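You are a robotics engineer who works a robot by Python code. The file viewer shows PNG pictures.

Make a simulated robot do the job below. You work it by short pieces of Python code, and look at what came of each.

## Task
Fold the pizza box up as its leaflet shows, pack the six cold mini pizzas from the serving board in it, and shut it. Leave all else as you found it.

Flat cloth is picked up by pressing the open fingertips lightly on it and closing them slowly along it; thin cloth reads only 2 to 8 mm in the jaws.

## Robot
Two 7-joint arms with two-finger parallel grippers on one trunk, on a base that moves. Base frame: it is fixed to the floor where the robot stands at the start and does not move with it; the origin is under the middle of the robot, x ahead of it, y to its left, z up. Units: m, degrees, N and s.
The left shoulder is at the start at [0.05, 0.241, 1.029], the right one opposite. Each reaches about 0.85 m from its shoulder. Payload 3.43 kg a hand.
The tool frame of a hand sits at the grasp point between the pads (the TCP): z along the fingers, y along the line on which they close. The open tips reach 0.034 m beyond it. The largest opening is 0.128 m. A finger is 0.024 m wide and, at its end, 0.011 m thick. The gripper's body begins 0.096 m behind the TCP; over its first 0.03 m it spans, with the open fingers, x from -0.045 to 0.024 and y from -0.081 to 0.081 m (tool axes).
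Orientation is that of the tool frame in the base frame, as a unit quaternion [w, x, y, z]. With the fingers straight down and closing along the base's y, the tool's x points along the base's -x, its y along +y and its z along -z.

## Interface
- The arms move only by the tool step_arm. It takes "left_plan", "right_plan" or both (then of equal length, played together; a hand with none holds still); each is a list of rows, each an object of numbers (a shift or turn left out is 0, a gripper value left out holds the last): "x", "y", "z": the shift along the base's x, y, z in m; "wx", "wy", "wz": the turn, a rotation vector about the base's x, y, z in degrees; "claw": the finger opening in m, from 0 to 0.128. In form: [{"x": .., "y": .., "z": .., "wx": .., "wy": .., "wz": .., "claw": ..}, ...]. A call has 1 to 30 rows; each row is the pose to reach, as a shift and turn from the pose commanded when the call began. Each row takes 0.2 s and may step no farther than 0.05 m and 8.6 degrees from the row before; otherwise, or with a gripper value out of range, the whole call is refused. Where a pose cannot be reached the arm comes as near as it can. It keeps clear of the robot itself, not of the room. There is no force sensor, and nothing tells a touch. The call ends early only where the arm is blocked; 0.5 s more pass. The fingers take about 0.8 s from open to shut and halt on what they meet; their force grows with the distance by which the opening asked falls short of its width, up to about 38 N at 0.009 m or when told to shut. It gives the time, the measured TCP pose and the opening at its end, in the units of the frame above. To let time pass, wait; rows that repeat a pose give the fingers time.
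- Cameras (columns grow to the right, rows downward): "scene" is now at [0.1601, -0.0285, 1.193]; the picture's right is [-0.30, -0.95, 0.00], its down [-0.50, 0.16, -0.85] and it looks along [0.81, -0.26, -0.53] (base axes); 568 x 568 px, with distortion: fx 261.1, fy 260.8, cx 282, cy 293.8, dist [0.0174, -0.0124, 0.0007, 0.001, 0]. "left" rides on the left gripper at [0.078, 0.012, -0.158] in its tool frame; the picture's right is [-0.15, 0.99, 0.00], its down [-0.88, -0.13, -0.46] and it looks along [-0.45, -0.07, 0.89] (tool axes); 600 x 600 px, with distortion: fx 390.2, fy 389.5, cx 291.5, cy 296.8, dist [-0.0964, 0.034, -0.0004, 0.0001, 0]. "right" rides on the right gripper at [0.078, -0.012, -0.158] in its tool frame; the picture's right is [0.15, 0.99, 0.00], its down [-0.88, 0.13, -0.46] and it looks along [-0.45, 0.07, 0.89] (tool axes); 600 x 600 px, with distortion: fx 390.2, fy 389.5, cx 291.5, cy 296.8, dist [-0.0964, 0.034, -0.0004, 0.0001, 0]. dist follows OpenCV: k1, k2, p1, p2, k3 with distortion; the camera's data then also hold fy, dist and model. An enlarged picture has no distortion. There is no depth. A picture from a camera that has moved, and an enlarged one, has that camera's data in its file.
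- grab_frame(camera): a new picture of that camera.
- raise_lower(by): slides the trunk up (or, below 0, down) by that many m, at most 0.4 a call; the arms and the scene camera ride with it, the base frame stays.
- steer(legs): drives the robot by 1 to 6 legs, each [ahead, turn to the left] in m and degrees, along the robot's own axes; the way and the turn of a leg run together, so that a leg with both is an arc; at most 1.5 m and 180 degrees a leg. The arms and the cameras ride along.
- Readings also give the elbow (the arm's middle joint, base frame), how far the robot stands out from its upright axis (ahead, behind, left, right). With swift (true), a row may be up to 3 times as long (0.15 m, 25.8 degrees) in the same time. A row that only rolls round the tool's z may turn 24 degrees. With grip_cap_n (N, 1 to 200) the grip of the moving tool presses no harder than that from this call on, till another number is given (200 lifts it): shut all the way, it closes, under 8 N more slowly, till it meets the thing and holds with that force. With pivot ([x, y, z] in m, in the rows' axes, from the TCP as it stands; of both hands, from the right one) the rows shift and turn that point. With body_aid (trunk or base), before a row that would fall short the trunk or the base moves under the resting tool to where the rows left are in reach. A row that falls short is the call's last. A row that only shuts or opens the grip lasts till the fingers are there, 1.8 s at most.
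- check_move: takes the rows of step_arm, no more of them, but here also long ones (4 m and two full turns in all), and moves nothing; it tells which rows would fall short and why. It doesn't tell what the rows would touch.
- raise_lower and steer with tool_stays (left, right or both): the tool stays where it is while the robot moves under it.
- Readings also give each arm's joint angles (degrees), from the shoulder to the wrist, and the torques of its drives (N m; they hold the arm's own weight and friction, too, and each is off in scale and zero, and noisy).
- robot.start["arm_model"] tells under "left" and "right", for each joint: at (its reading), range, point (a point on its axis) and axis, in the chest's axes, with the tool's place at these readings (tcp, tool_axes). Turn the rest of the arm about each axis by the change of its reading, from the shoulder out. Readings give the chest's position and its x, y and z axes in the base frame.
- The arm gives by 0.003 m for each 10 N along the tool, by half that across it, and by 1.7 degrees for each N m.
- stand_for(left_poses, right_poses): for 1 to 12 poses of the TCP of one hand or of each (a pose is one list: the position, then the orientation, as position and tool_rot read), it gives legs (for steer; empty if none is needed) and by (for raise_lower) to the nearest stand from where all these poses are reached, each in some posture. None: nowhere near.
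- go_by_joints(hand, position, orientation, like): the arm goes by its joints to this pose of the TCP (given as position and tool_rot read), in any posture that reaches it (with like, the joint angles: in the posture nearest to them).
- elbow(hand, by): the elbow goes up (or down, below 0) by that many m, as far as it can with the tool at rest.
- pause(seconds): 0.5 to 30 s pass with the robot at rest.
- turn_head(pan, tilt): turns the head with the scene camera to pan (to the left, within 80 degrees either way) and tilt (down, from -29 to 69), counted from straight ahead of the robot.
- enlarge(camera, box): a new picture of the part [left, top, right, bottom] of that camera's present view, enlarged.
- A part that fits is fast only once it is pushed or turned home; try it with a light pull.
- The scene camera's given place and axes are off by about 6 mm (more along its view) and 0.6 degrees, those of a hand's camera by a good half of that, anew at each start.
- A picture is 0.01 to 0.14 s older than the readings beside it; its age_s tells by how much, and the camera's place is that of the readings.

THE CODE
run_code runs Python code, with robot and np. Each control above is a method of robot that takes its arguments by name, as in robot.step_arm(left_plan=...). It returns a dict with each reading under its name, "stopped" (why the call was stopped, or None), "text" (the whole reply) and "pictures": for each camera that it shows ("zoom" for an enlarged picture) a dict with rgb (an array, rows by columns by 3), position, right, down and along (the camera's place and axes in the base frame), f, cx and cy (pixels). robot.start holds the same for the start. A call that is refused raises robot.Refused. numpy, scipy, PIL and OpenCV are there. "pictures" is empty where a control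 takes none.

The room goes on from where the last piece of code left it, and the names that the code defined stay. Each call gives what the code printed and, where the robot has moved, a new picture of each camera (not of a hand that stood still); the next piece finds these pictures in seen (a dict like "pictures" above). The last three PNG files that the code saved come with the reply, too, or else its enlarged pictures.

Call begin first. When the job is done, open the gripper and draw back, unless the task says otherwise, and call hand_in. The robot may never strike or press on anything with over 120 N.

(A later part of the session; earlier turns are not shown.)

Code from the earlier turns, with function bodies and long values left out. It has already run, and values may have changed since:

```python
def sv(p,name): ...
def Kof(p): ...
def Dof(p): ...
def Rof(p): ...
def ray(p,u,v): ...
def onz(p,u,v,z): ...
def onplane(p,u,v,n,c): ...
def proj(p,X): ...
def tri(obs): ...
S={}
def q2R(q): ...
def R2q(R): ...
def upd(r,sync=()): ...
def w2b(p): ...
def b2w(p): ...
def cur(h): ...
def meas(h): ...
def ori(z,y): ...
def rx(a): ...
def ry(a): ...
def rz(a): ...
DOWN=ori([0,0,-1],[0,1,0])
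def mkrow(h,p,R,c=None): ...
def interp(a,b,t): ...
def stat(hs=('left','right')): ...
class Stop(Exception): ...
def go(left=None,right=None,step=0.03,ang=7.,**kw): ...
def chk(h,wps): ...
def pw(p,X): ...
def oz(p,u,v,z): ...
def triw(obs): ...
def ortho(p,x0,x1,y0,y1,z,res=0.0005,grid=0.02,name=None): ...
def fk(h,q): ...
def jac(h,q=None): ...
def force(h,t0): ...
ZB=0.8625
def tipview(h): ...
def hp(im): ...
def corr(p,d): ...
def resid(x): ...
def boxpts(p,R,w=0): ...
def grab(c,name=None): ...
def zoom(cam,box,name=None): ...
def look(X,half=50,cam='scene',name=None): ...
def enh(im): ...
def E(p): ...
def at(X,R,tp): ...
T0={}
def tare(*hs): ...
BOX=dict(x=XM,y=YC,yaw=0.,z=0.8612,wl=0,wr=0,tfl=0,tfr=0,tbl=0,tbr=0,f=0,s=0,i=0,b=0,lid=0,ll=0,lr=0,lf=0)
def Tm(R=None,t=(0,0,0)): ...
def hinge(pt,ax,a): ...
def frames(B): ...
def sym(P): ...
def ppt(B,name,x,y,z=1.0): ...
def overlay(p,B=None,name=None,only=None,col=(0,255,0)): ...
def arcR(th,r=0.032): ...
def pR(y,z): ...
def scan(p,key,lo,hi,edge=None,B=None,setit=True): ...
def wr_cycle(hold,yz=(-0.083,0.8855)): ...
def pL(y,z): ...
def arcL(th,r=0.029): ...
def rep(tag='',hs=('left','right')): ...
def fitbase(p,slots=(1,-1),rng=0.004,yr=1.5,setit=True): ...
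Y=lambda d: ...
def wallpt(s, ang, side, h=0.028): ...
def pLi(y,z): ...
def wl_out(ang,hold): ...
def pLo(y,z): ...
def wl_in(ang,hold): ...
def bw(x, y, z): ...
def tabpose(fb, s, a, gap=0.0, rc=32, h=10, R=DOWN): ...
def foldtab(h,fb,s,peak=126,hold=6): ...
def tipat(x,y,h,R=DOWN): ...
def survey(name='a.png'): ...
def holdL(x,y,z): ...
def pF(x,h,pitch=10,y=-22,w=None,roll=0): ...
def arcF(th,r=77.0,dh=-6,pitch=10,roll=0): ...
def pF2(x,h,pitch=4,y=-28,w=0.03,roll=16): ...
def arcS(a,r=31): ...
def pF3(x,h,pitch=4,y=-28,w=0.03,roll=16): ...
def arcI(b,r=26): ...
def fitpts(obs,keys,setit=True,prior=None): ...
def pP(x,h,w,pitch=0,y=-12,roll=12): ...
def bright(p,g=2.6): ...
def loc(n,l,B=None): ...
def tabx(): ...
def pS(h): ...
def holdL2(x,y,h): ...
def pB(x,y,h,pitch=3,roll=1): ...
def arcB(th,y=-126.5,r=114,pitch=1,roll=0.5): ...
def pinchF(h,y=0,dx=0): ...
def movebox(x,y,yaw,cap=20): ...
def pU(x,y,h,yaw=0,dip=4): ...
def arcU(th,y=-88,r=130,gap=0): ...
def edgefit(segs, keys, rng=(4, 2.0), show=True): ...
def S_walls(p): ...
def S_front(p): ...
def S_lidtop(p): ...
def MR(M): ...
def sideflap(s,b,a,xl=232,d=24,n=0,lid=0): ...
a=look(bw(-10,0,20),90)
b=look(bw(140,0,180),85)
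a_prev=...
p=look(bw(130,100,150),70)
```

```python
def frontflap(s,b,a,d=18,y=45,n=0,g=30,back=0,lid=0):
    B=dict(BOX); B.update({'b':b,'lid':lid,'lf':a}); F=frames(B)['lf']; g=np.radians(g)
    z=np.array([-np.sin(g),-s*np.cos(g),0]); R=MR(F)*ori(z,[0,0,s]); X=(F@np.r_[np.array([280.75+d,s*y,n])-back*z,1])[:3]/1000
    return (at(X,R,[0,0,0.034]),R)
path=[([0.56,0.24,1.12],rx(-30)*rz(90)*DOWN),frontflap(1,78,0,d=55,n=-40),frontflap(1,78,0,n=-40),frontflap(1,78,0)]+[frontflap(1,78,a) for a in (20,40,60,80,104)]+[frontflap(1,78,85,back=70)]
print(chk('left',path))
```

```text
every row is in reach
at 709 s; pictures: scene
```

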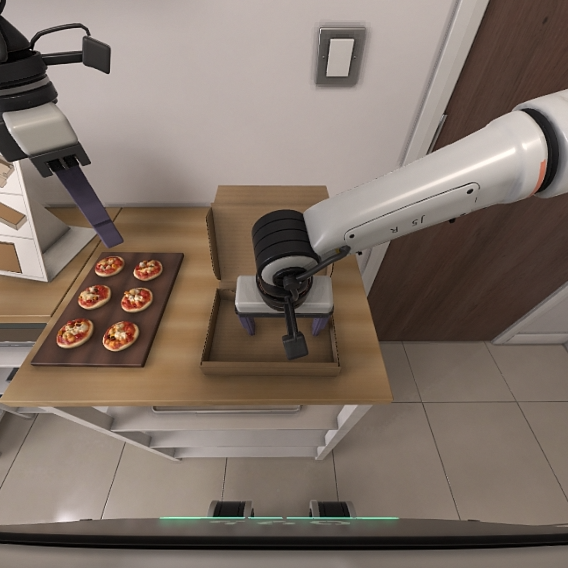

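```python
go(left=[path[0]+(0.055,),path[1]],ang=7); stat(['left']); overlay(grab('left'),name='a.png')
go(left=frontflap(1,78,0,n=-40),step=0.01); tare('left')
go(left=frontflap(1,78,0),step=0.008); go(left=(None,None,0.0)); rep(S['left_width'])
BOX.update(b=78)
overlay(look(bw(120,50,200),60),name='b.png');
```

```text
left p [0.6713 0.0893 1.116 ] err mm [ 1.3  0.3 -0. ] rot err [ 0.3 -0.  -0.4] z [-0.12 -0.86 -0.49] y [-0.98  0.02  0.21] w 0.0547 q [92.4, 27.6, -81.9, 46.3, -35.6, 85.2, -64.1]
0.002 | l e[ 0.3  0.6 -0.1] w[0.3 0.1 0.2] F[ 1.3 -1.5 -0.4] | r e[ 1.  -1.4 11.2] w[ 0.  -0.5 -0. ] F[-3.1 -3.3 18.6]
at 716 s; pictures: scene, left, a.png, b.png
```

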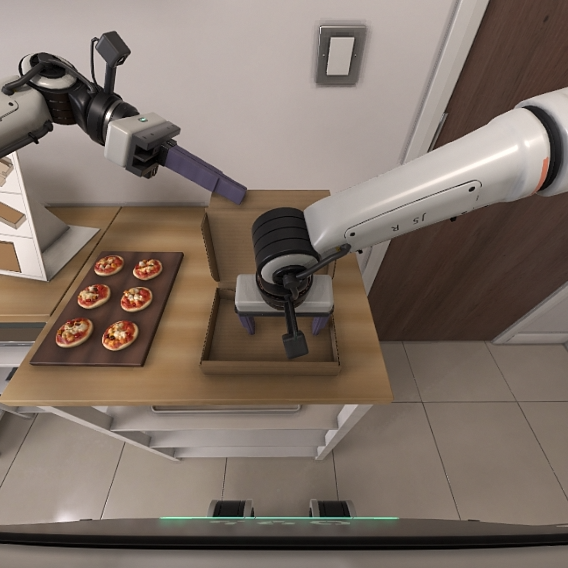

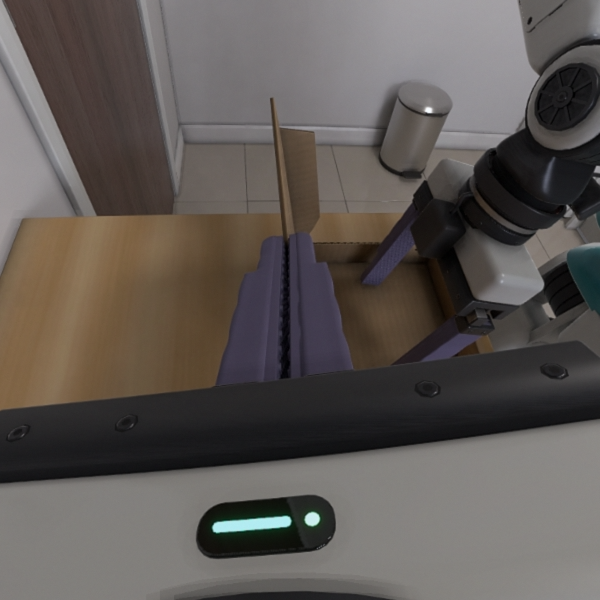

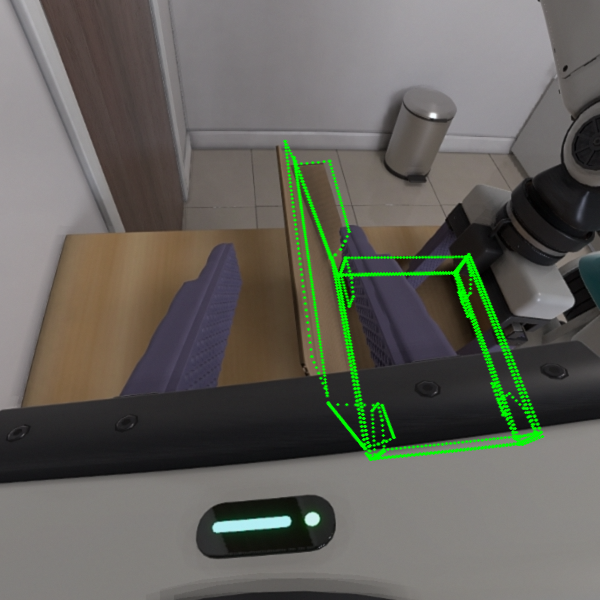

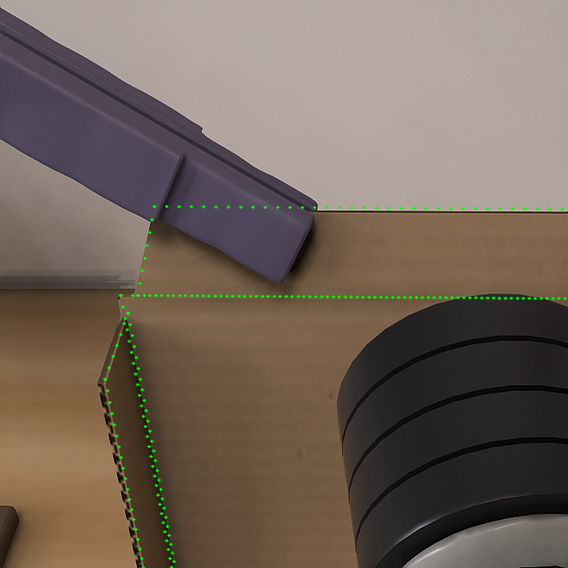

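```python
a_prev=0
for a0 in (20,40,60,80,92,104):
    go(left=[frontflap(1,78,t) for t in np.linspace(a_prev,a0,5)[1:]],ang=5); a_prev=a0; rep((a0,S['left_width']),['left'])
    if np.linalg.norm(force('left',T0['left']))>18: raise Stop('force')
BOX.update(lf=104); stat(['left'])
overlay(look(bw(120,50,190),60),name='b.png'); overlay(grab('left'),name='a.png');
```

```text
(20, 0.002) | l e[-0.8  2.   0.5] w[0.4 0.2 0.4] F[-1.8  0.9  3.3]
(40, 0.002) | l e[-0.2  0.8 -0.6] w[0.6 0.3 0.5] F[-1.2 -1.4  2.3]
(60, 0.0019) | l e[-0.7  0.6 -0.3] w[ 0.3 -0.2  0.8] F[ 2.9 -5.9  4.4]
(80, 0.0019) | l e[-0.2  1.  -0.9] w[0.2 0.  0.6] F[  9.  -12.8   4.5]
(92, 0.0019) | l e[ 0.   1.6 -0.6] w[0.2 0.2 0.4] F[ 15.7 -17.4   3.2]
Traceback (most recent call last):
  File "code94", line 4, in <module>
    if np.linalg.norm(force('left',T0['left']))>18: raise Stop('force')
                                                    ^^^^^^^^^^^^^^^^^^^
Stop: force
at 722 s; pictures: scene, left
```

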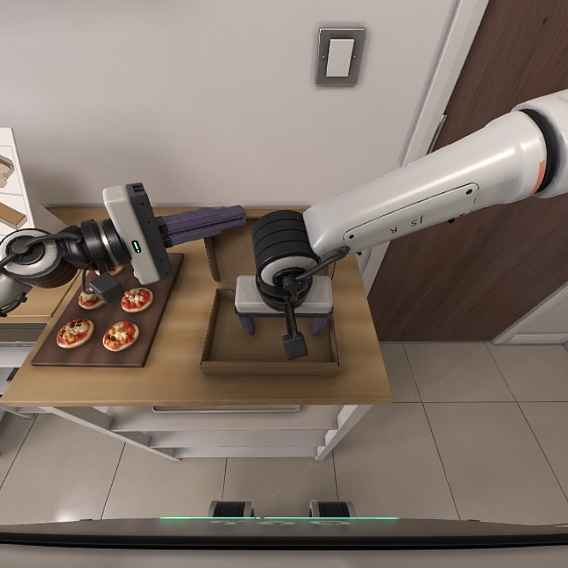

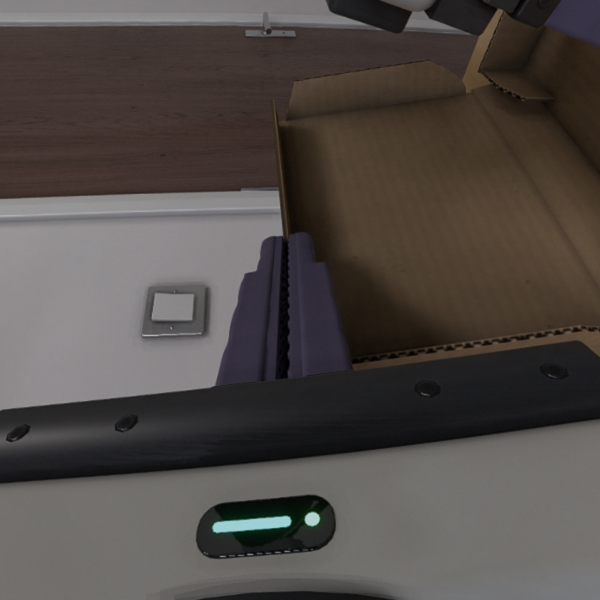

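```python
tare('left')
go(left=[frontflap(1,78,t) for t in (96,100,104)],ang=5); rep(hs=['left'])
BOX.update(lf=104); overlay(grab('left'),name='a.png')
upd(robot.pause(seconds=7))
go(left=[frontflap(1,78,t) for t in (98,92,86,82)],ang=5); go(left=(None,None,0.02))
go(left=frontflap(1,78,82,back=90),step=0.02)
go(left=frontflap(1,72,90,d=10,y=110,g=5,back=60))
BOX.update(b=68,lf=80); lv=grab('left'); overlay(lv,name='b.png');
```

```text
| l e[-1.   2.  -1.5] w[0.3 0.6 0.3] F[ 2.4 -0.7 -3.1]
at 735 s; pictures: scene, left, a.png, b.png
```

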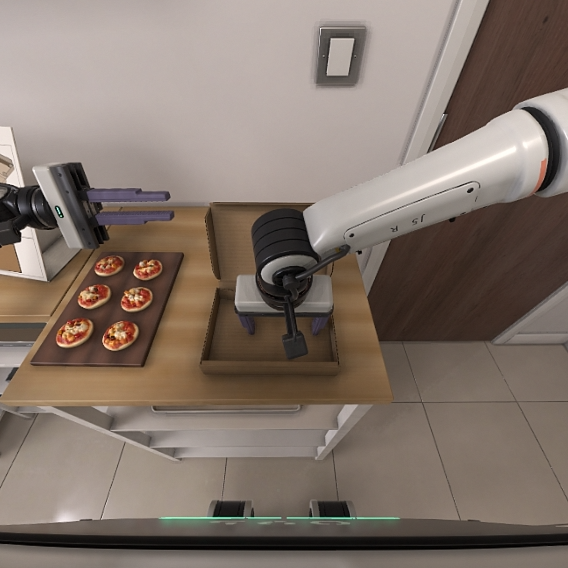

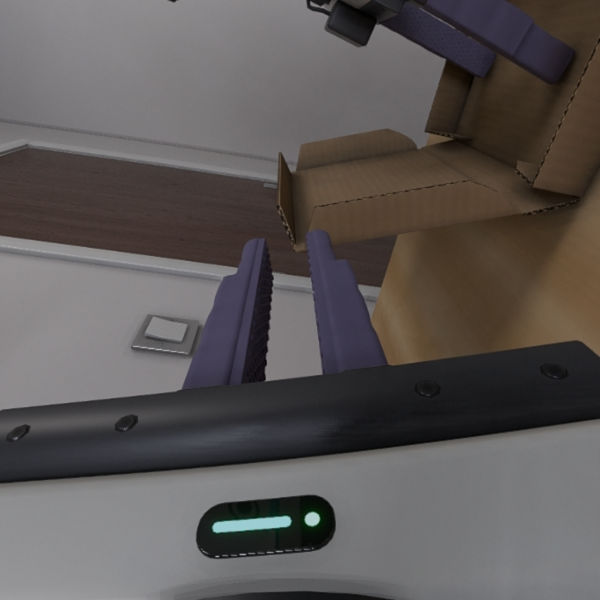

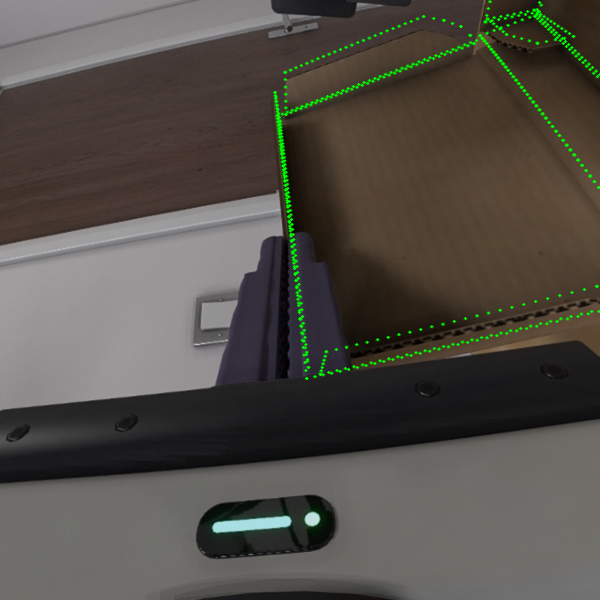

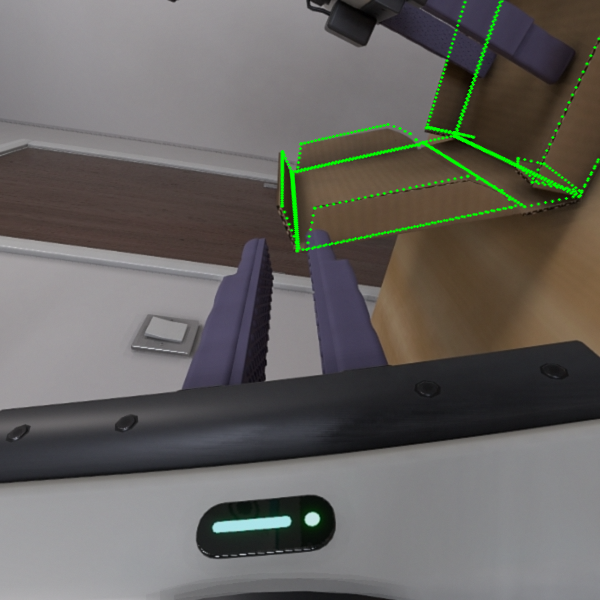

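```python
lz=look(bw(150,100,185),90,'left')
go(right=holdL2(-5,-20,8),step=0.004); go(right=holdL2(-20,-20,80),step=0.015)
go(right=([0.46,-0.25,1.03],DOWN))
a=look(bw(-10,0,20),90); b=look(bw(140,0,150),90); lv=grab('left')
edgefit(S_walls(a)+S_front(a)+[(b,'lid',(280.75,-95,-1),(280.75,95,-1),'e'),(b,'lf',(311,-88,0),(311,88,0),'d'),(b,'ll',(165,139.4,0),(258,139.4,0),'d'),(b,'lr',(165,-139.4,0),(258,-139.4,0),'d'),
  (lv,'ll',(165,139.4,0),(258,139.4,0),'d'),(lv,'ll',(130,109.5,-1),(270,109.5,-1),'e'),(lv,'wl',(-75,113.7,-1),(75,113.7,-1),'e'),(lz,'lf',(283,102,0),(309,93.5,0),'d')],['x','y','yaw','wl','wr','b','ll','lr','lf'])
sv(np.hstack([overlay(a),overlay(b)]),'a.png'); overlay(lz,name='b.png')
go(left=[([0.52,0.27,1.08],rx(-45)*rz(60)*DOWN),([0.47,0.32,1.04],DOWN,0.128)],ang=8); stat()
```

```text
{'x': 0.4911, 'y': 0.0186, 'yaw': -0.8, 'wl': 90.5, 'wr': 91.7, 'b': 68.4, 'll': 83.4, 'lr': 82.3, 'lf': 80.9} n 42 med/max mm 0.07 1.8
left p [0.4696 0.3207 1.0395] err mm [-0.4  0.7 -0.5] rot err [-0.   0.  -0.1] z [ 0.  0. -1.] y [0. 1. 0.] w 0.1279 q [80.2, 66.6, -60.4, 115.4, -84.5, 110.2, -131.3]
right p [ 0.4629 -0.2501  1.032 ] err mm [ 2.9 -0.1  2. ] rot err [ 0.3 -0.2  0. ] z [ 0.  0. -1.] y [-0.  1.  0.] w 0.1099 q [121.5, 58.7, -110.3, 119.7, -72.7, 88.1, -122.1]
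at 745 s; pictures: scene, right, left, a.png, b.png
```

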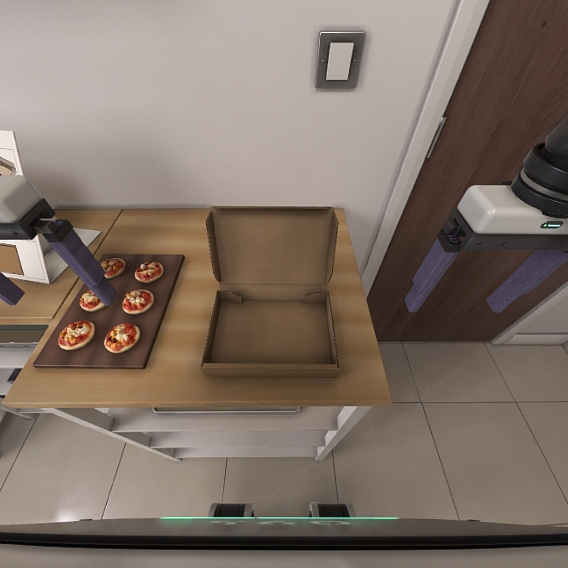

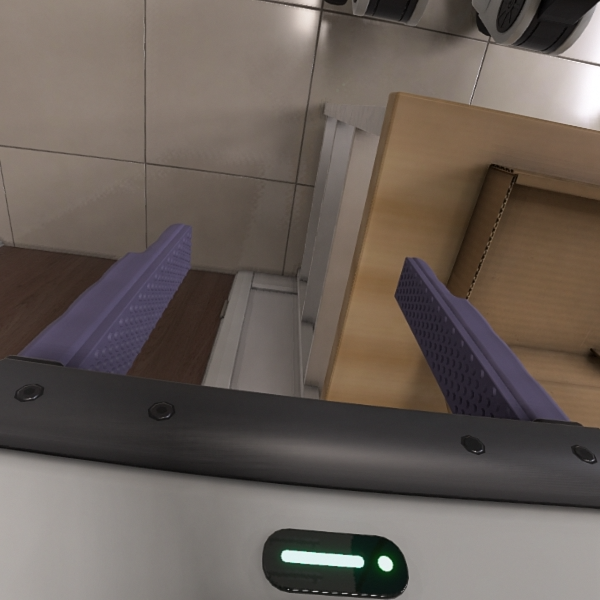

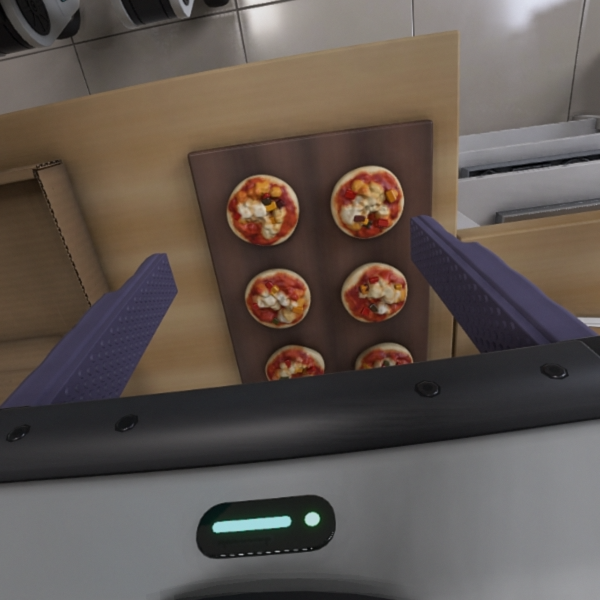

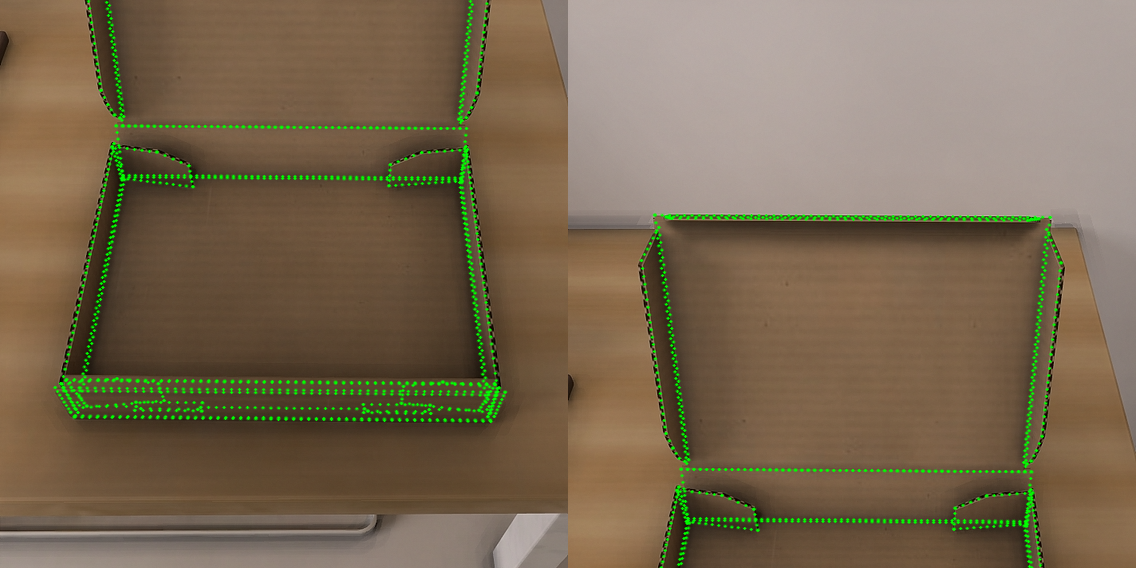

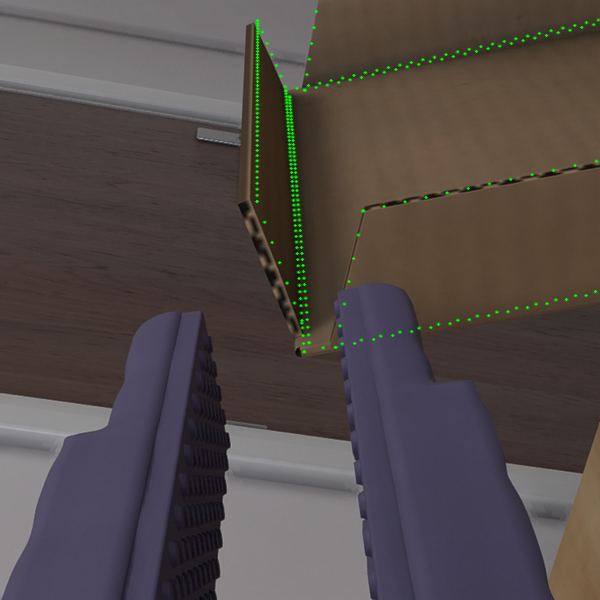

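```python
lv1=grab('left')
go(left=([0.56,0.33,1.04],DOWN)); upd(robot.pause(seconds=0.5)); lv2=grab('left')
go(left=([0.50,0.17,1.10],DOWN)); upd(robot.pause(seconds=0.5)); lv3=grab('left')
go(left=([0.40,0.20,1.12],DOWN))
sb=look([0.55,0.34,0.88],85,name='a.png')
sv(np.hstack([ortho(v,0.40,0.72,0.21,0.47,0.88,res=0.0005) for v in (lv1,lv2)]),'b.png')
sv(lv2,'c.png')
```

```text
at 751 s; pictures: scene, left, a.png, b.png, c.png
```

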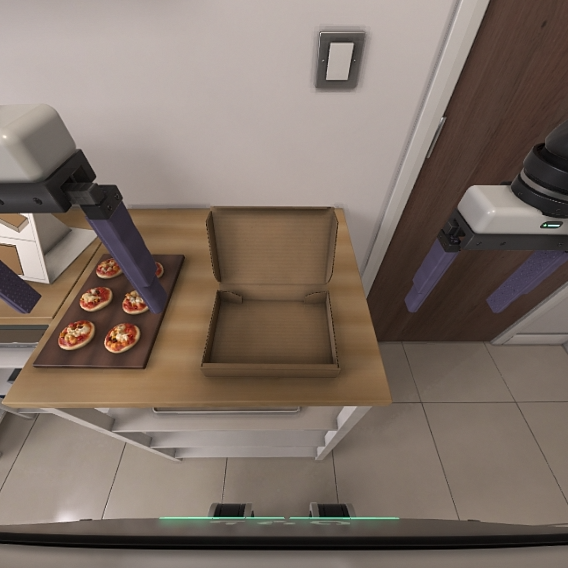

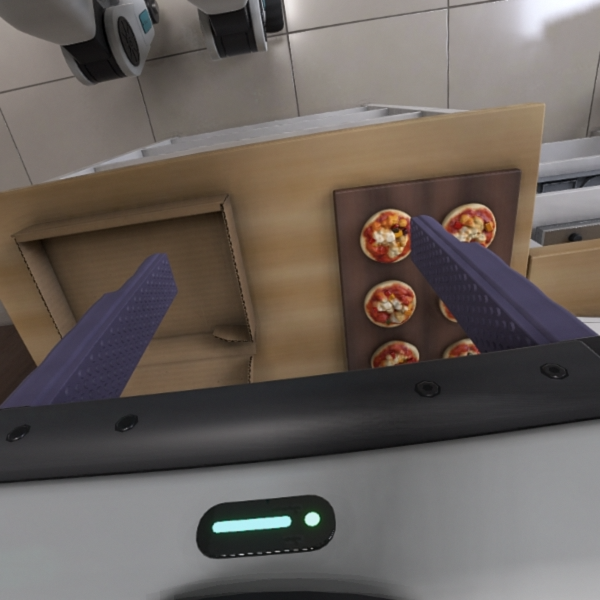

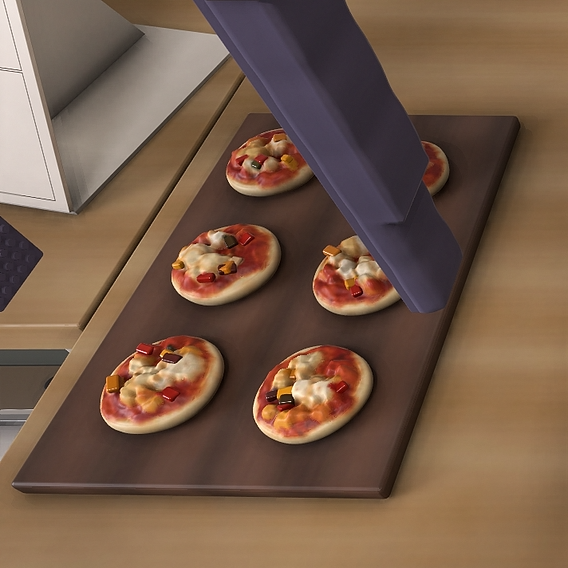

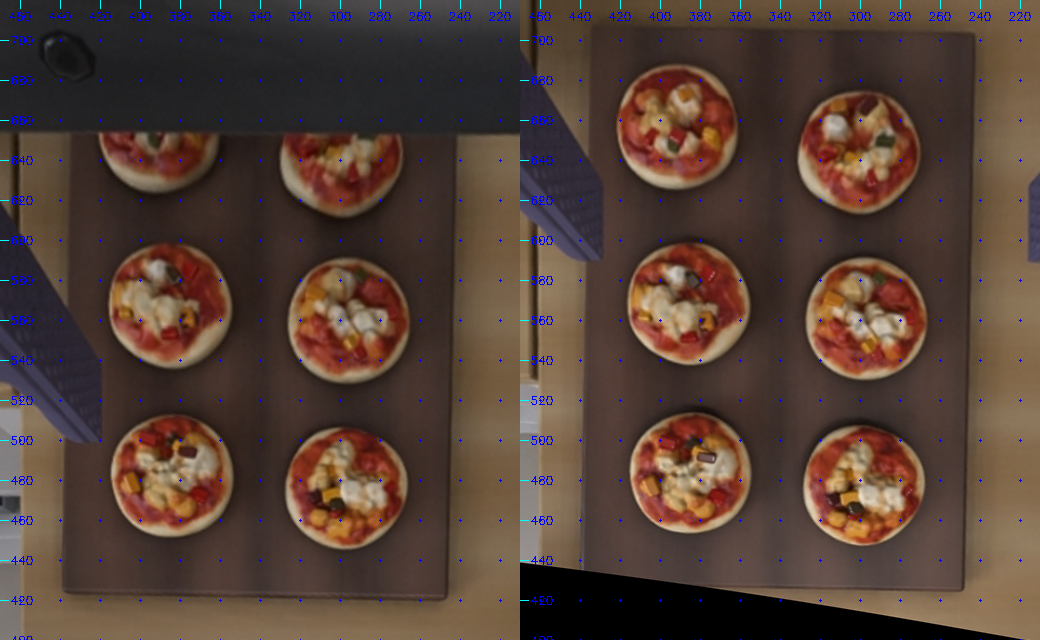

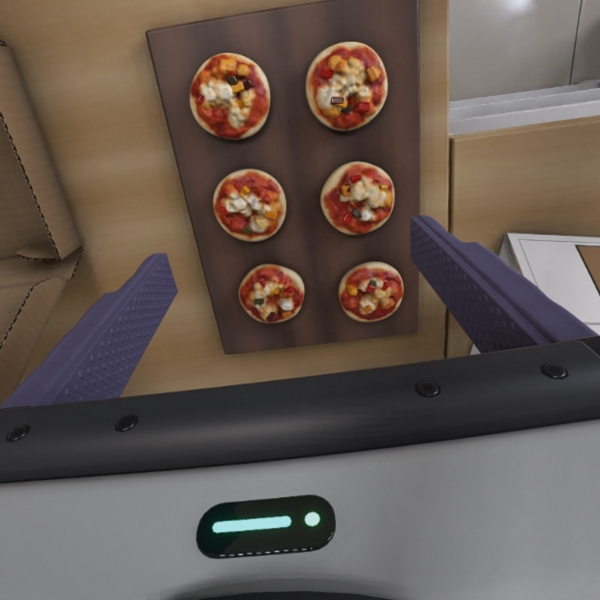

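```python
PZ=np.array([[0.4775,0.2975],[0.4835,0.3845],[0.5605,0.2965],[0.568,0.385],[0.644,0.3005],[0.657,0.3915]])
def nud(s,y,h,x=-10):
    R=rz(BOX['yaw'])*rx(-s*0)*DOWN; return (at(bw(x,s*y,h),R,[0,s*0.011,0.034]),R)
go(left=nud(1,102,80)+(0.0,),right=nud(-1,102,80)+(0.0,)); go(left=nud(1,104,26),right=nud(-1,104,26),step=0.012); tare()
def boxy(h):
    p,R=meas(h); return (np.linalg.inv(frames(BOX)['base'])@np.r_[(p+R.apply([0,0,0.034]))*1000,1])[:3]
print(boxy('left'),boxy('right'))
for y in (110,113,114.5):
    go(left=nud(1,y,26),right=nud(-1,y,26),step=0.002); print(y,boxy('left'),boxy('right'))
go(left=nud(1,104,26),right=nud(-1,104,26),step=0.004); go(left=nud(1,104,80),right=nud(-1,104,80))
go(left=nud(1,200,130,-40),right=nud(-1,200,130,-40))
a=look(bw(-10,0,20),90); edgefit(S_walls(a)+S_front(a),['x','y','yaw','wl','wr']); overlay(a,name='a.png');
```

```text
[-10.9709  93.4515  25.8003] [ -8.6736 -94.5872  29.0009]
110 [-10.8936  99.914   25.5003] [  -7.9708 -101.6615   27.4009]
113 [ -9.5017 101.1541  25.5011] [  -8.6262 -101.6036   28.4023]
114.5 [-11.3176 103.0877  25.5017] [  -8.8374 -101.8817   28.9028]
{'x': 0.491, 'y': 0.0177, 'yaw': -0.4, 'wl': 87.9, 'wr': 90.0} n 17 med/max mm 0.07 0.1
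at 759 s; pictures: scene, right, left, a.png
```

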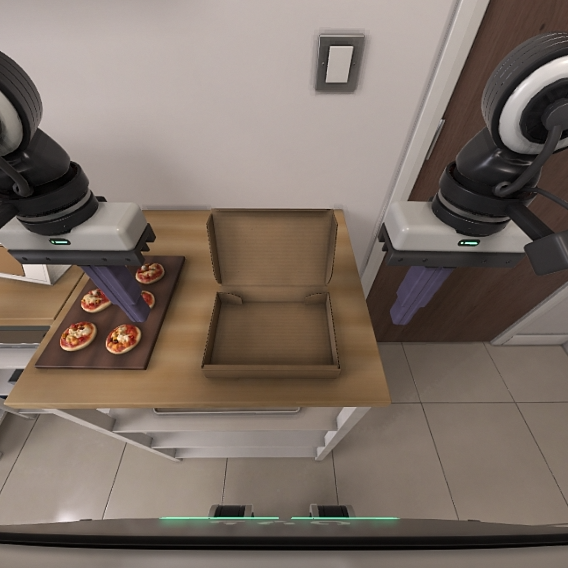

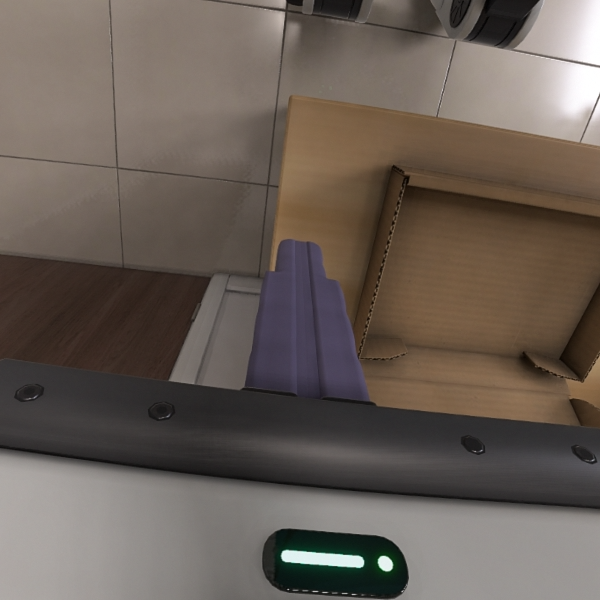

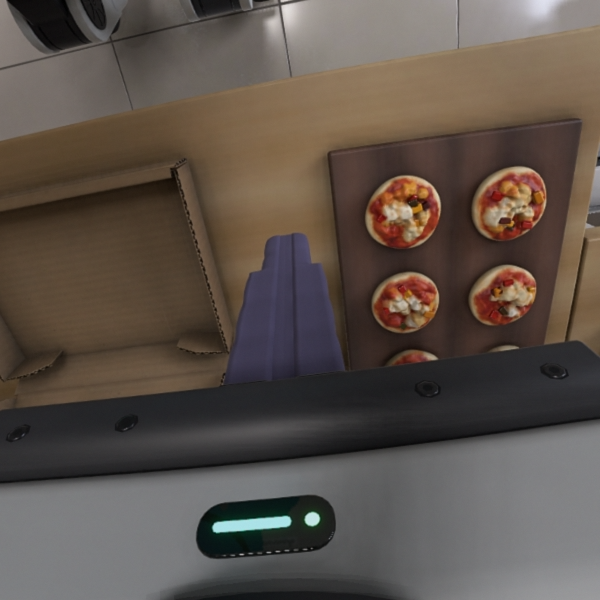

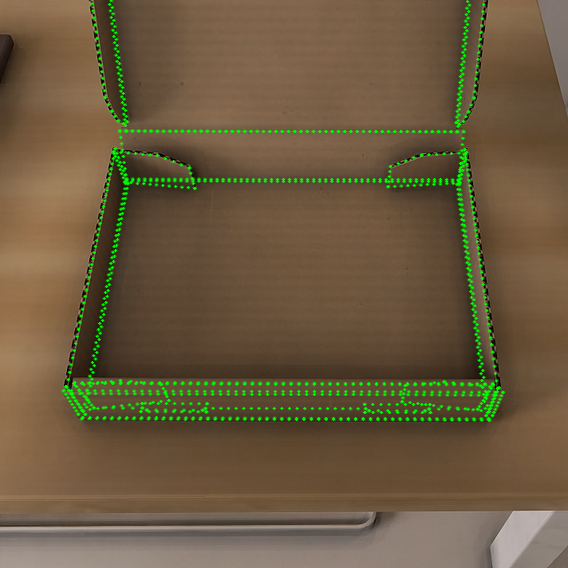

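```python
def holdC(s,x,y,h):
    R=rz(BOX['yaw'])*rx(-s*15)*DOWN; return (at(bw(x,y,h),R,[0,s*0.009,0.034]),R)
def creep(h,X,R,tp,axis,tol=0.4,n=4):
    # move tool point to box coords X (mm) with correction of the arm's error along axis
    X=np.array(X,float); c=X.copy()
    for k in range(n):
        go(**{h:(at(bw(*c),R,tp),R)},step=0.003); p,Rm=meas(h)
        m=(np.linalg.inv(frames(BOX)['base'])@np.r_[(p+Rm.apply(tp))*1000,1])[:3]; e=(X-m)[axis[0]]*axis[1]
        if e<tol: break
        c[axis[0]]+=axis[1]*min(e,1.5)
    return m
RD=rz(BOX['yaw'])*DOWN
go(left=holdC(1,-20,70,80),right=nud(-1,104,80)); go(left=holdC(1,-20,70,6),right=nud(-1,104,28),step=0.012); go(left=holdC(1,-20,70,-4),step=0.003)
print(creep('right',[-10,-114.2,28],RD,[0,-0.011,0.034],(1,-1)))
go(right=[nud(-1,100,28),tipat(55,-76,12,RD)],step=0.01)
print(creep('right',[80.3,-76,12],RD,[-0.012,0,0.034],(0,1)))
go(right=[tipat(50,-76,12,RD),holdC(-1,-20,-70,10)],step=0.01); go(right=holdC(-1,-20,-70,-5),step=0.003)
go(left=holdC(1,-20,70,12),step=0.005); go(left=tipat(52,76,12,RD),step=0.01)
print(creep('left',[80.3,76,12],RD,[-0.012,0,0.034],(0,1)))
go(left=tipat(40,76,14,RD),right=holdC(-1,-20,-70,10),step=0.005)
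go(left=tipat(10,80,90,RD),right=holdC(-1,-20,-70,90)); go(left=nud(1,200,130,-40),right=nud(-1,230,130,-40))
a=look(bw(-10,0,20),90); edgefit(S_walls(a)+S_front(a)+[(a,'tbl',(85,149.6,0),(109,149.6,0),'d'),(a,'tbr',(85,-149.6,0),(109,-149.6,0),'d'),(a,'tbl',(110,149.6,0),(129,139.5,0),'d'),(a,'tbr',(110,-149.6,0),(129,-139.5,0),'d')],['x','y','yaw','wl','wr','tbl','tbr']); overlay(a,name='a.png');
```

```text
[  -9.574  -115.332    29.3464]
[ 80.8314 -76.6942  14.1304]
[81.1886 77.6319 11.4545]
{'x': 0.4916, 'y': 0.0163, 'yaw': -1.1, 'wl': 88.1, 'wr': 88.1, 'tbl': 107.9, 'tbr': 85.5} n 21 med/max mm 0.41 2.0
at 783 s; pictures: scene, right, a.png
```

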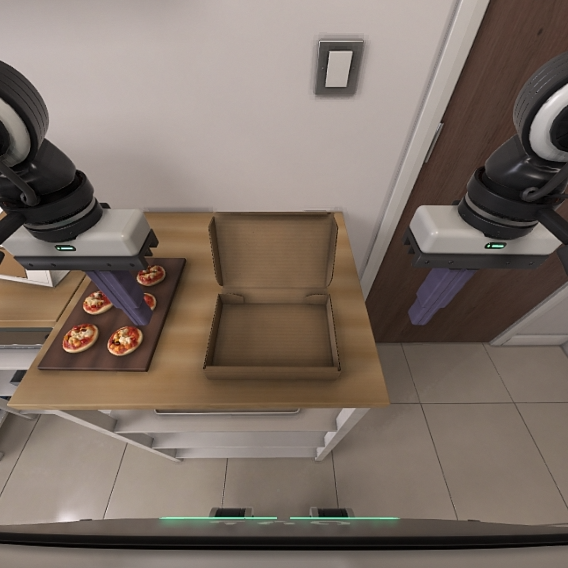

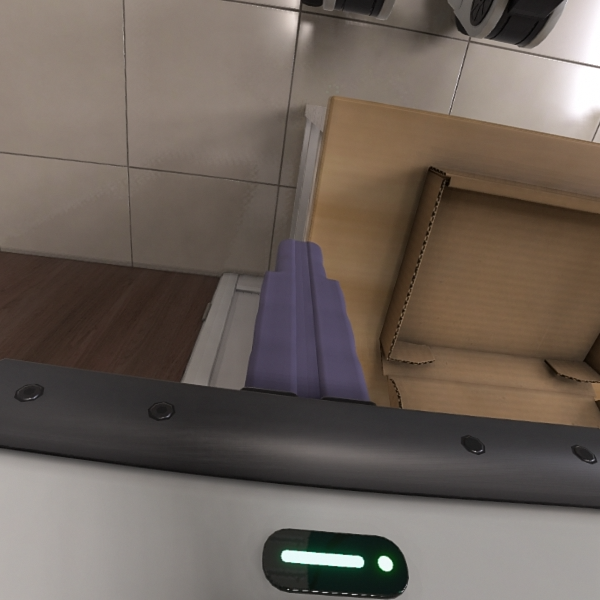

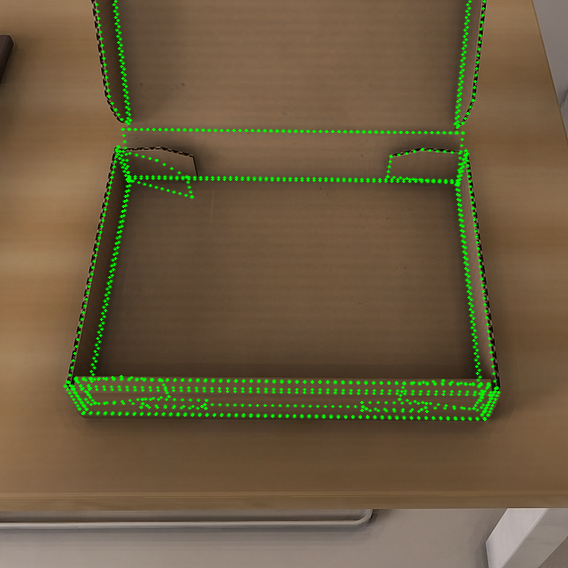

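```python
BOX.update(tbl=88,tbr=87)
edgefit(S_walls(a)+S_front(a)+[(a,'tbl',(85,149.6,0),(109,149.6,0),'d'),(a,'tbr',(85,-149.6,0),(109,-149.6,0),'d'),(a,'tbl',(110,149.6,0),(129,139.5,0),'d'),(a,'tbr',(110,-149.6,0),(129,-139.5,0),'d')],['x','y','yaw','wl','wr','tbl','tbr'])
R45=rz(45)*DOWN
go(left=([0.522,0.341,0.96],R45)); go(left=([0.522,0.341,0.914],R45),step=0.008); tare('left')
for z in np.arange(0.877,0.862,-0.002):
    go(left=([0.522,0.341,z+0.034],R45)); m=meas('left')[0][2]-0.034; F=force('left',T0['left']); print(round(z,4),round(m,4),np.round(F,1))
    if m-z>0.003: break
go(left=([0.522,0.341,0.97],R45),step=0.015)
```

```text
{'x': 0.4913, 'y': 0.0163, 'yaw': -0.9, 'wl': 88.1, 'wr': 88.0, 'tbl': 88.2, 'tbr': 86.0} n 21 med/max mm 0.22 1.5
0.877 0.8763 [ 0.4 -0.2 -0.1]
0.875 0.8758 [0.1 0.1 0.6]
0.873 0.8731 [ 0.2 -0.3  0.3]
0.871 0.871 [-0.6 -0.1  2.7]
0.869 0.871 [-0.4  0.6  5.9]
0.867 0.871 [-1.7  1.3 11.6]
at 791 s; pictures: scene, left
```

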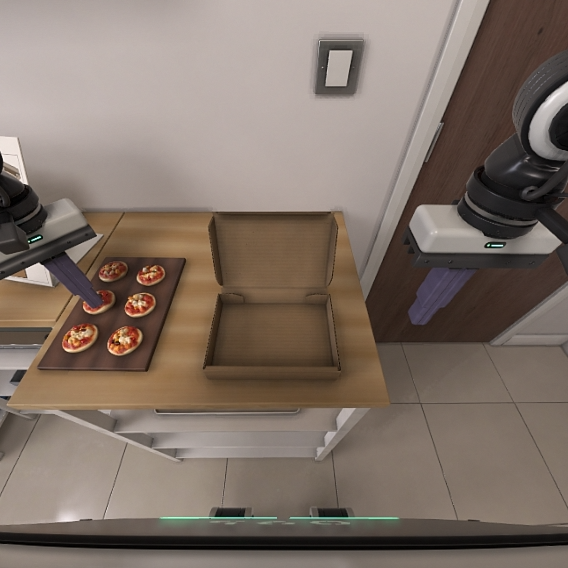

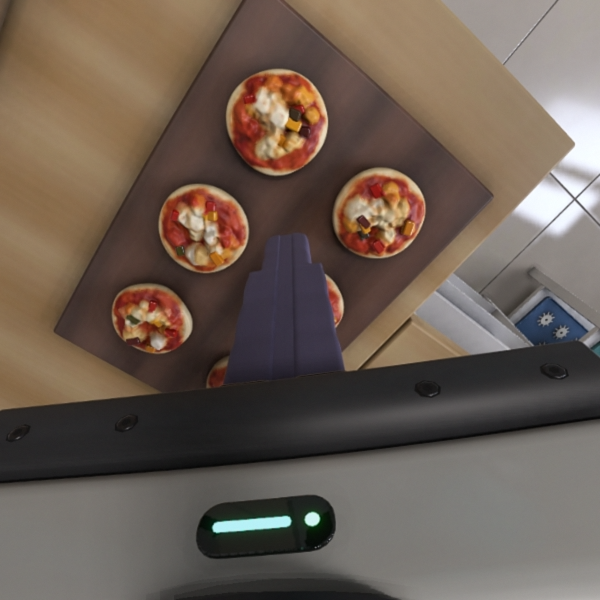

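```python
def settle(h,p,R,n=2,tol=0.0008,mask=(1,1,1)):
    p=np.array(p,float); c=p.copy()
    for k in range(n+1):
        go(**{h:(c,R)},step=0.006); e=(p-meas(h)[0])*mask
        if np.abs(e).max()<tol or k==n: break
        c=c+np.clip(e,-0.003,0.003)*0.8
    return c-p
def pick(i):
    x,y=PZ[i]
    go(left=([x,y,0.965],R45,0.082)); go(left=([x,y,0.922],R45),step=0.015)
    off=settle('left',[x,y,0.916],R45,n=1); tare('left')
    go(left=(np.array([x,y,0.9060])+off,R45),step=0.004); e=meas('left')[0]-[x,y,0.9060]
    if e[2]>0.0006: go(left=(cur('left')[0]-[0,0,min(e[2],0.002)],R45))
    zt=meas('left')[0][2]-0.034
    go(left=(None,None,0.0),grip_cap_n=7); upd(robot.pause(seconds=0.5)); w=S['left_width']
    go(left=(cur('left')[0]+[0,0,0.012],R45),step=0.004); go(left=([x,y,0.965],R45),step=0.015)
    print('pick',i,'tip z',round(zt,4),'w',w,S['left_width']); return zt-0.871
dz=pick(0)
look([PZ[0][0],PZ[0][1],0.935],30,name='a.png');
```

```text
pick 0 tip z 0.8717 w 0.0597 0.0597
at 799 s; pictures: scene, left, a.png
```

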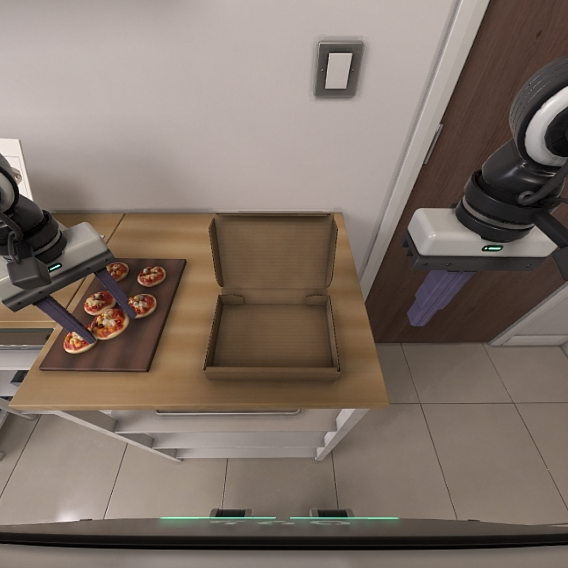

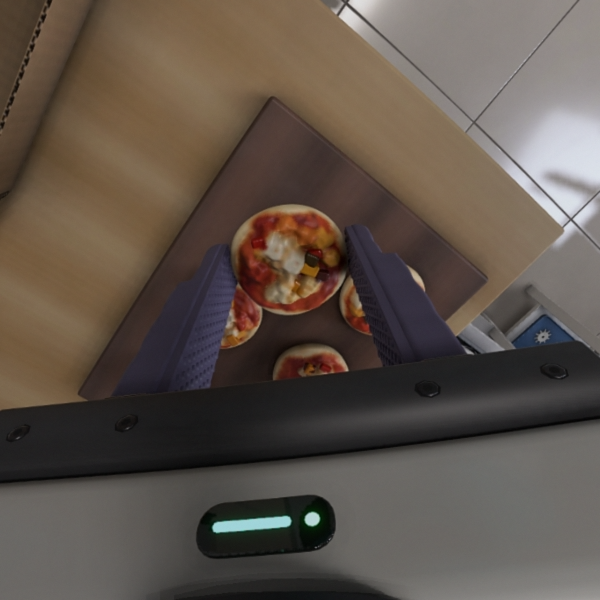

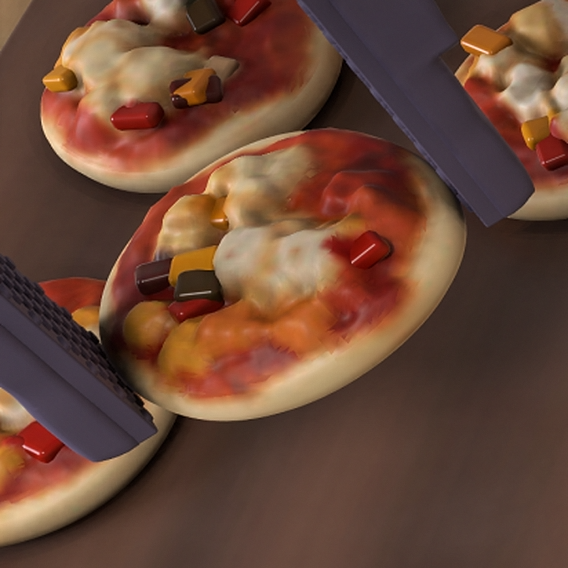

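```python
def place(x,y,yaw,dz):
    R=rz(yaw+BOX['yaw'])*DOWN; X=bw(x,y,0); w=S['left_width']
    c=cur('left')[0]
    go(left=[([min(c[0],0.52),max(0.26,c[1]-0.05),0.968],R45),([min(X[0],0.50),0.17,0.968],rz((45+yaw)/2)*DOWN),([X[0],X[1],0.968],R)],step=0.022,ang=6)
    assert abs(S['left_width']-w)<0.003,('width changed',S['left_width'])
    go(left=([X[0],X[1],0.945],R),step=0.012); off=settle('left',[X[0],X[1],0.94],R,n=1)
    go(left=(np.array([X[0],X[1],0.906])+off,R),step=0.008); tare('left')
    zt=ZB+0.034+dz+0.0002
    go(left=(np.array([X[0],X[1],zt])+off,R),step=0.003); e=meas('left')[0][2]-zt
    if e>0.0007: go(left=(cur('left')[0]-[0,0,min(e,0.002)],R))
    rep(('place',np.round(boxy('left'),1)),['left'])
    go(left=(None,None,round(w+0.0075,4)),grip_cap_n=200)
    go(left=(cur('left')[0]+[0,0,0.02],R),step=0.007); go(left=([X[0],X[1],0.968],R),step=0.018)
    go(left=([0.46,0.22,0.99],R45))
place(37,-67,-45,dz)
overlay(look(bw(0,0,10),85),name='a.png');
```

```text
('place', array([ 38.2, -65.7,   2. ])) | l e[ 1.1  1.4 -0.2] w[-0.2 -0.1 -0.1] F[-0.1  1.2  1.4]
at 814 s; pictures: scene, left, a.png
```

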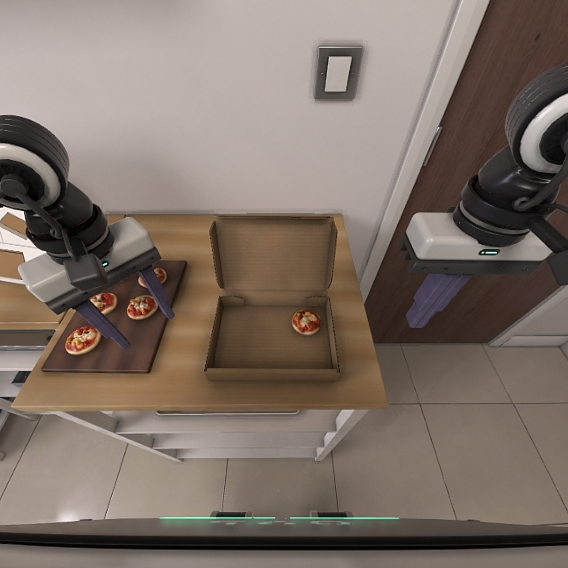

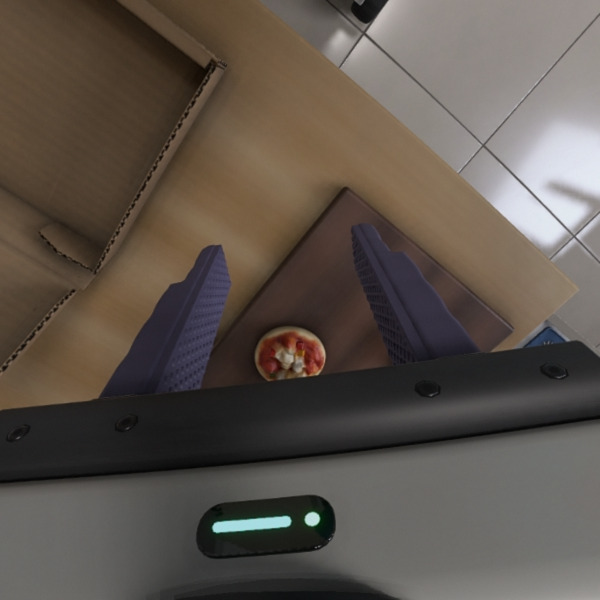

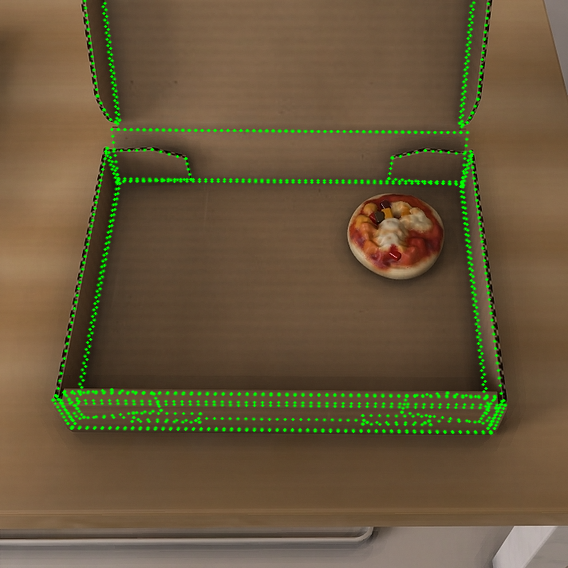

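```python
dz=pick(2); place(37,0,45,dz)
dz=pick(1); place(37,67,45,dz)
overlay(look(bw(0,0,10),85),name='a.png'); print(S['trunk travel left (down, up)'])
```

```text
pick 2 tip z 0.8721 w 0.0598 0.0598
('place', array([35.8, -0.5,  2.6])) | l e[ 0.2  0.7 -0.3] w[-0.1 -0.3  0. ] F[-0.   0.8  0.6]
pick 1 tip z 0.8707 w 0.0599 0.0599
('place', array([38.1, 69.6,  2.7])) | l e[1.9 1.9 2.6] w[-0.1 -0.1 -0.1] F[-0.3  2.   6.2]
[-0.37, 0.031]
at 858 s; pictures: scene, left, a.png
```

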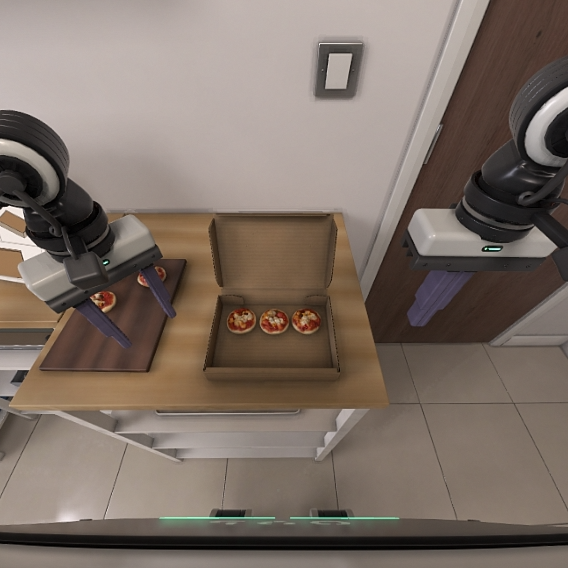

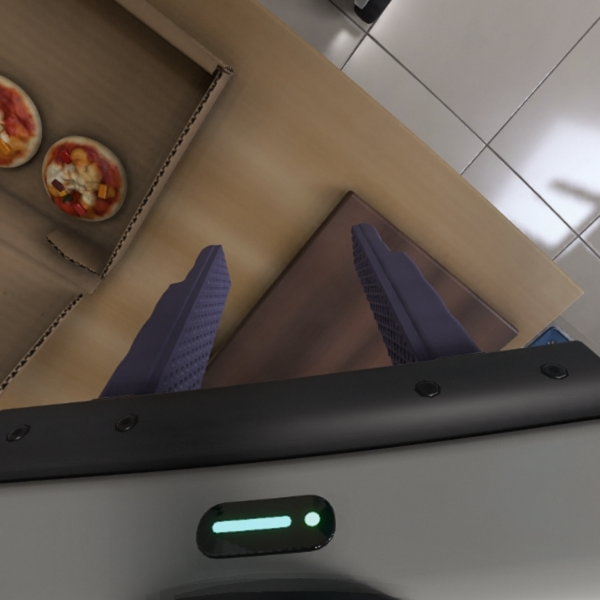

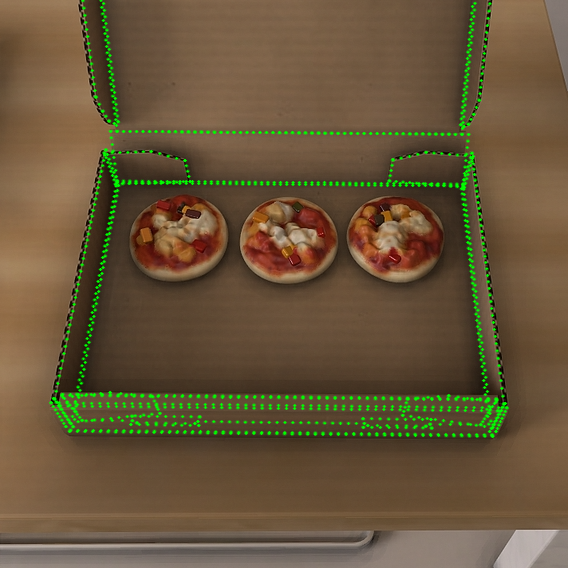

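```python
dz=max(0.0007,pick(4)); place(-30,-67,45,dz)
overlay(look(bw(0,0,10),85),name='b.png')
dz=max(0.0007,pick(3)); place(-30,0,45,dz)
dz=max(0.0007,pick(5)); place(-30,67,-45,dz)
a=look(bw(-10,0,20),90,name='a.png'); edgefit(S_walls(a)+S_front(a),['x','y','yaw','wl','wr'])
```

```text
pick 4 tip z 0.8722 w 0.0597 0.0597
Traceback (most recent call last):
  File "code104", line 1, in <module>
    dz=max(0.0007,pick(4)); place(-30,-67,45,dz)
                            ~~~~~^^^^^^^^^^^^^^^
  File "code102", line 5, in place
    assert abs(S['left_width']-w)<0.003,('width changed',S['left_width'])
           ^^^^^^^^^^^^^^^^^^^^^^^^^^^^
AssertionError: ('width changed', 0.0)
at 872 s; pictures: scene, left
```

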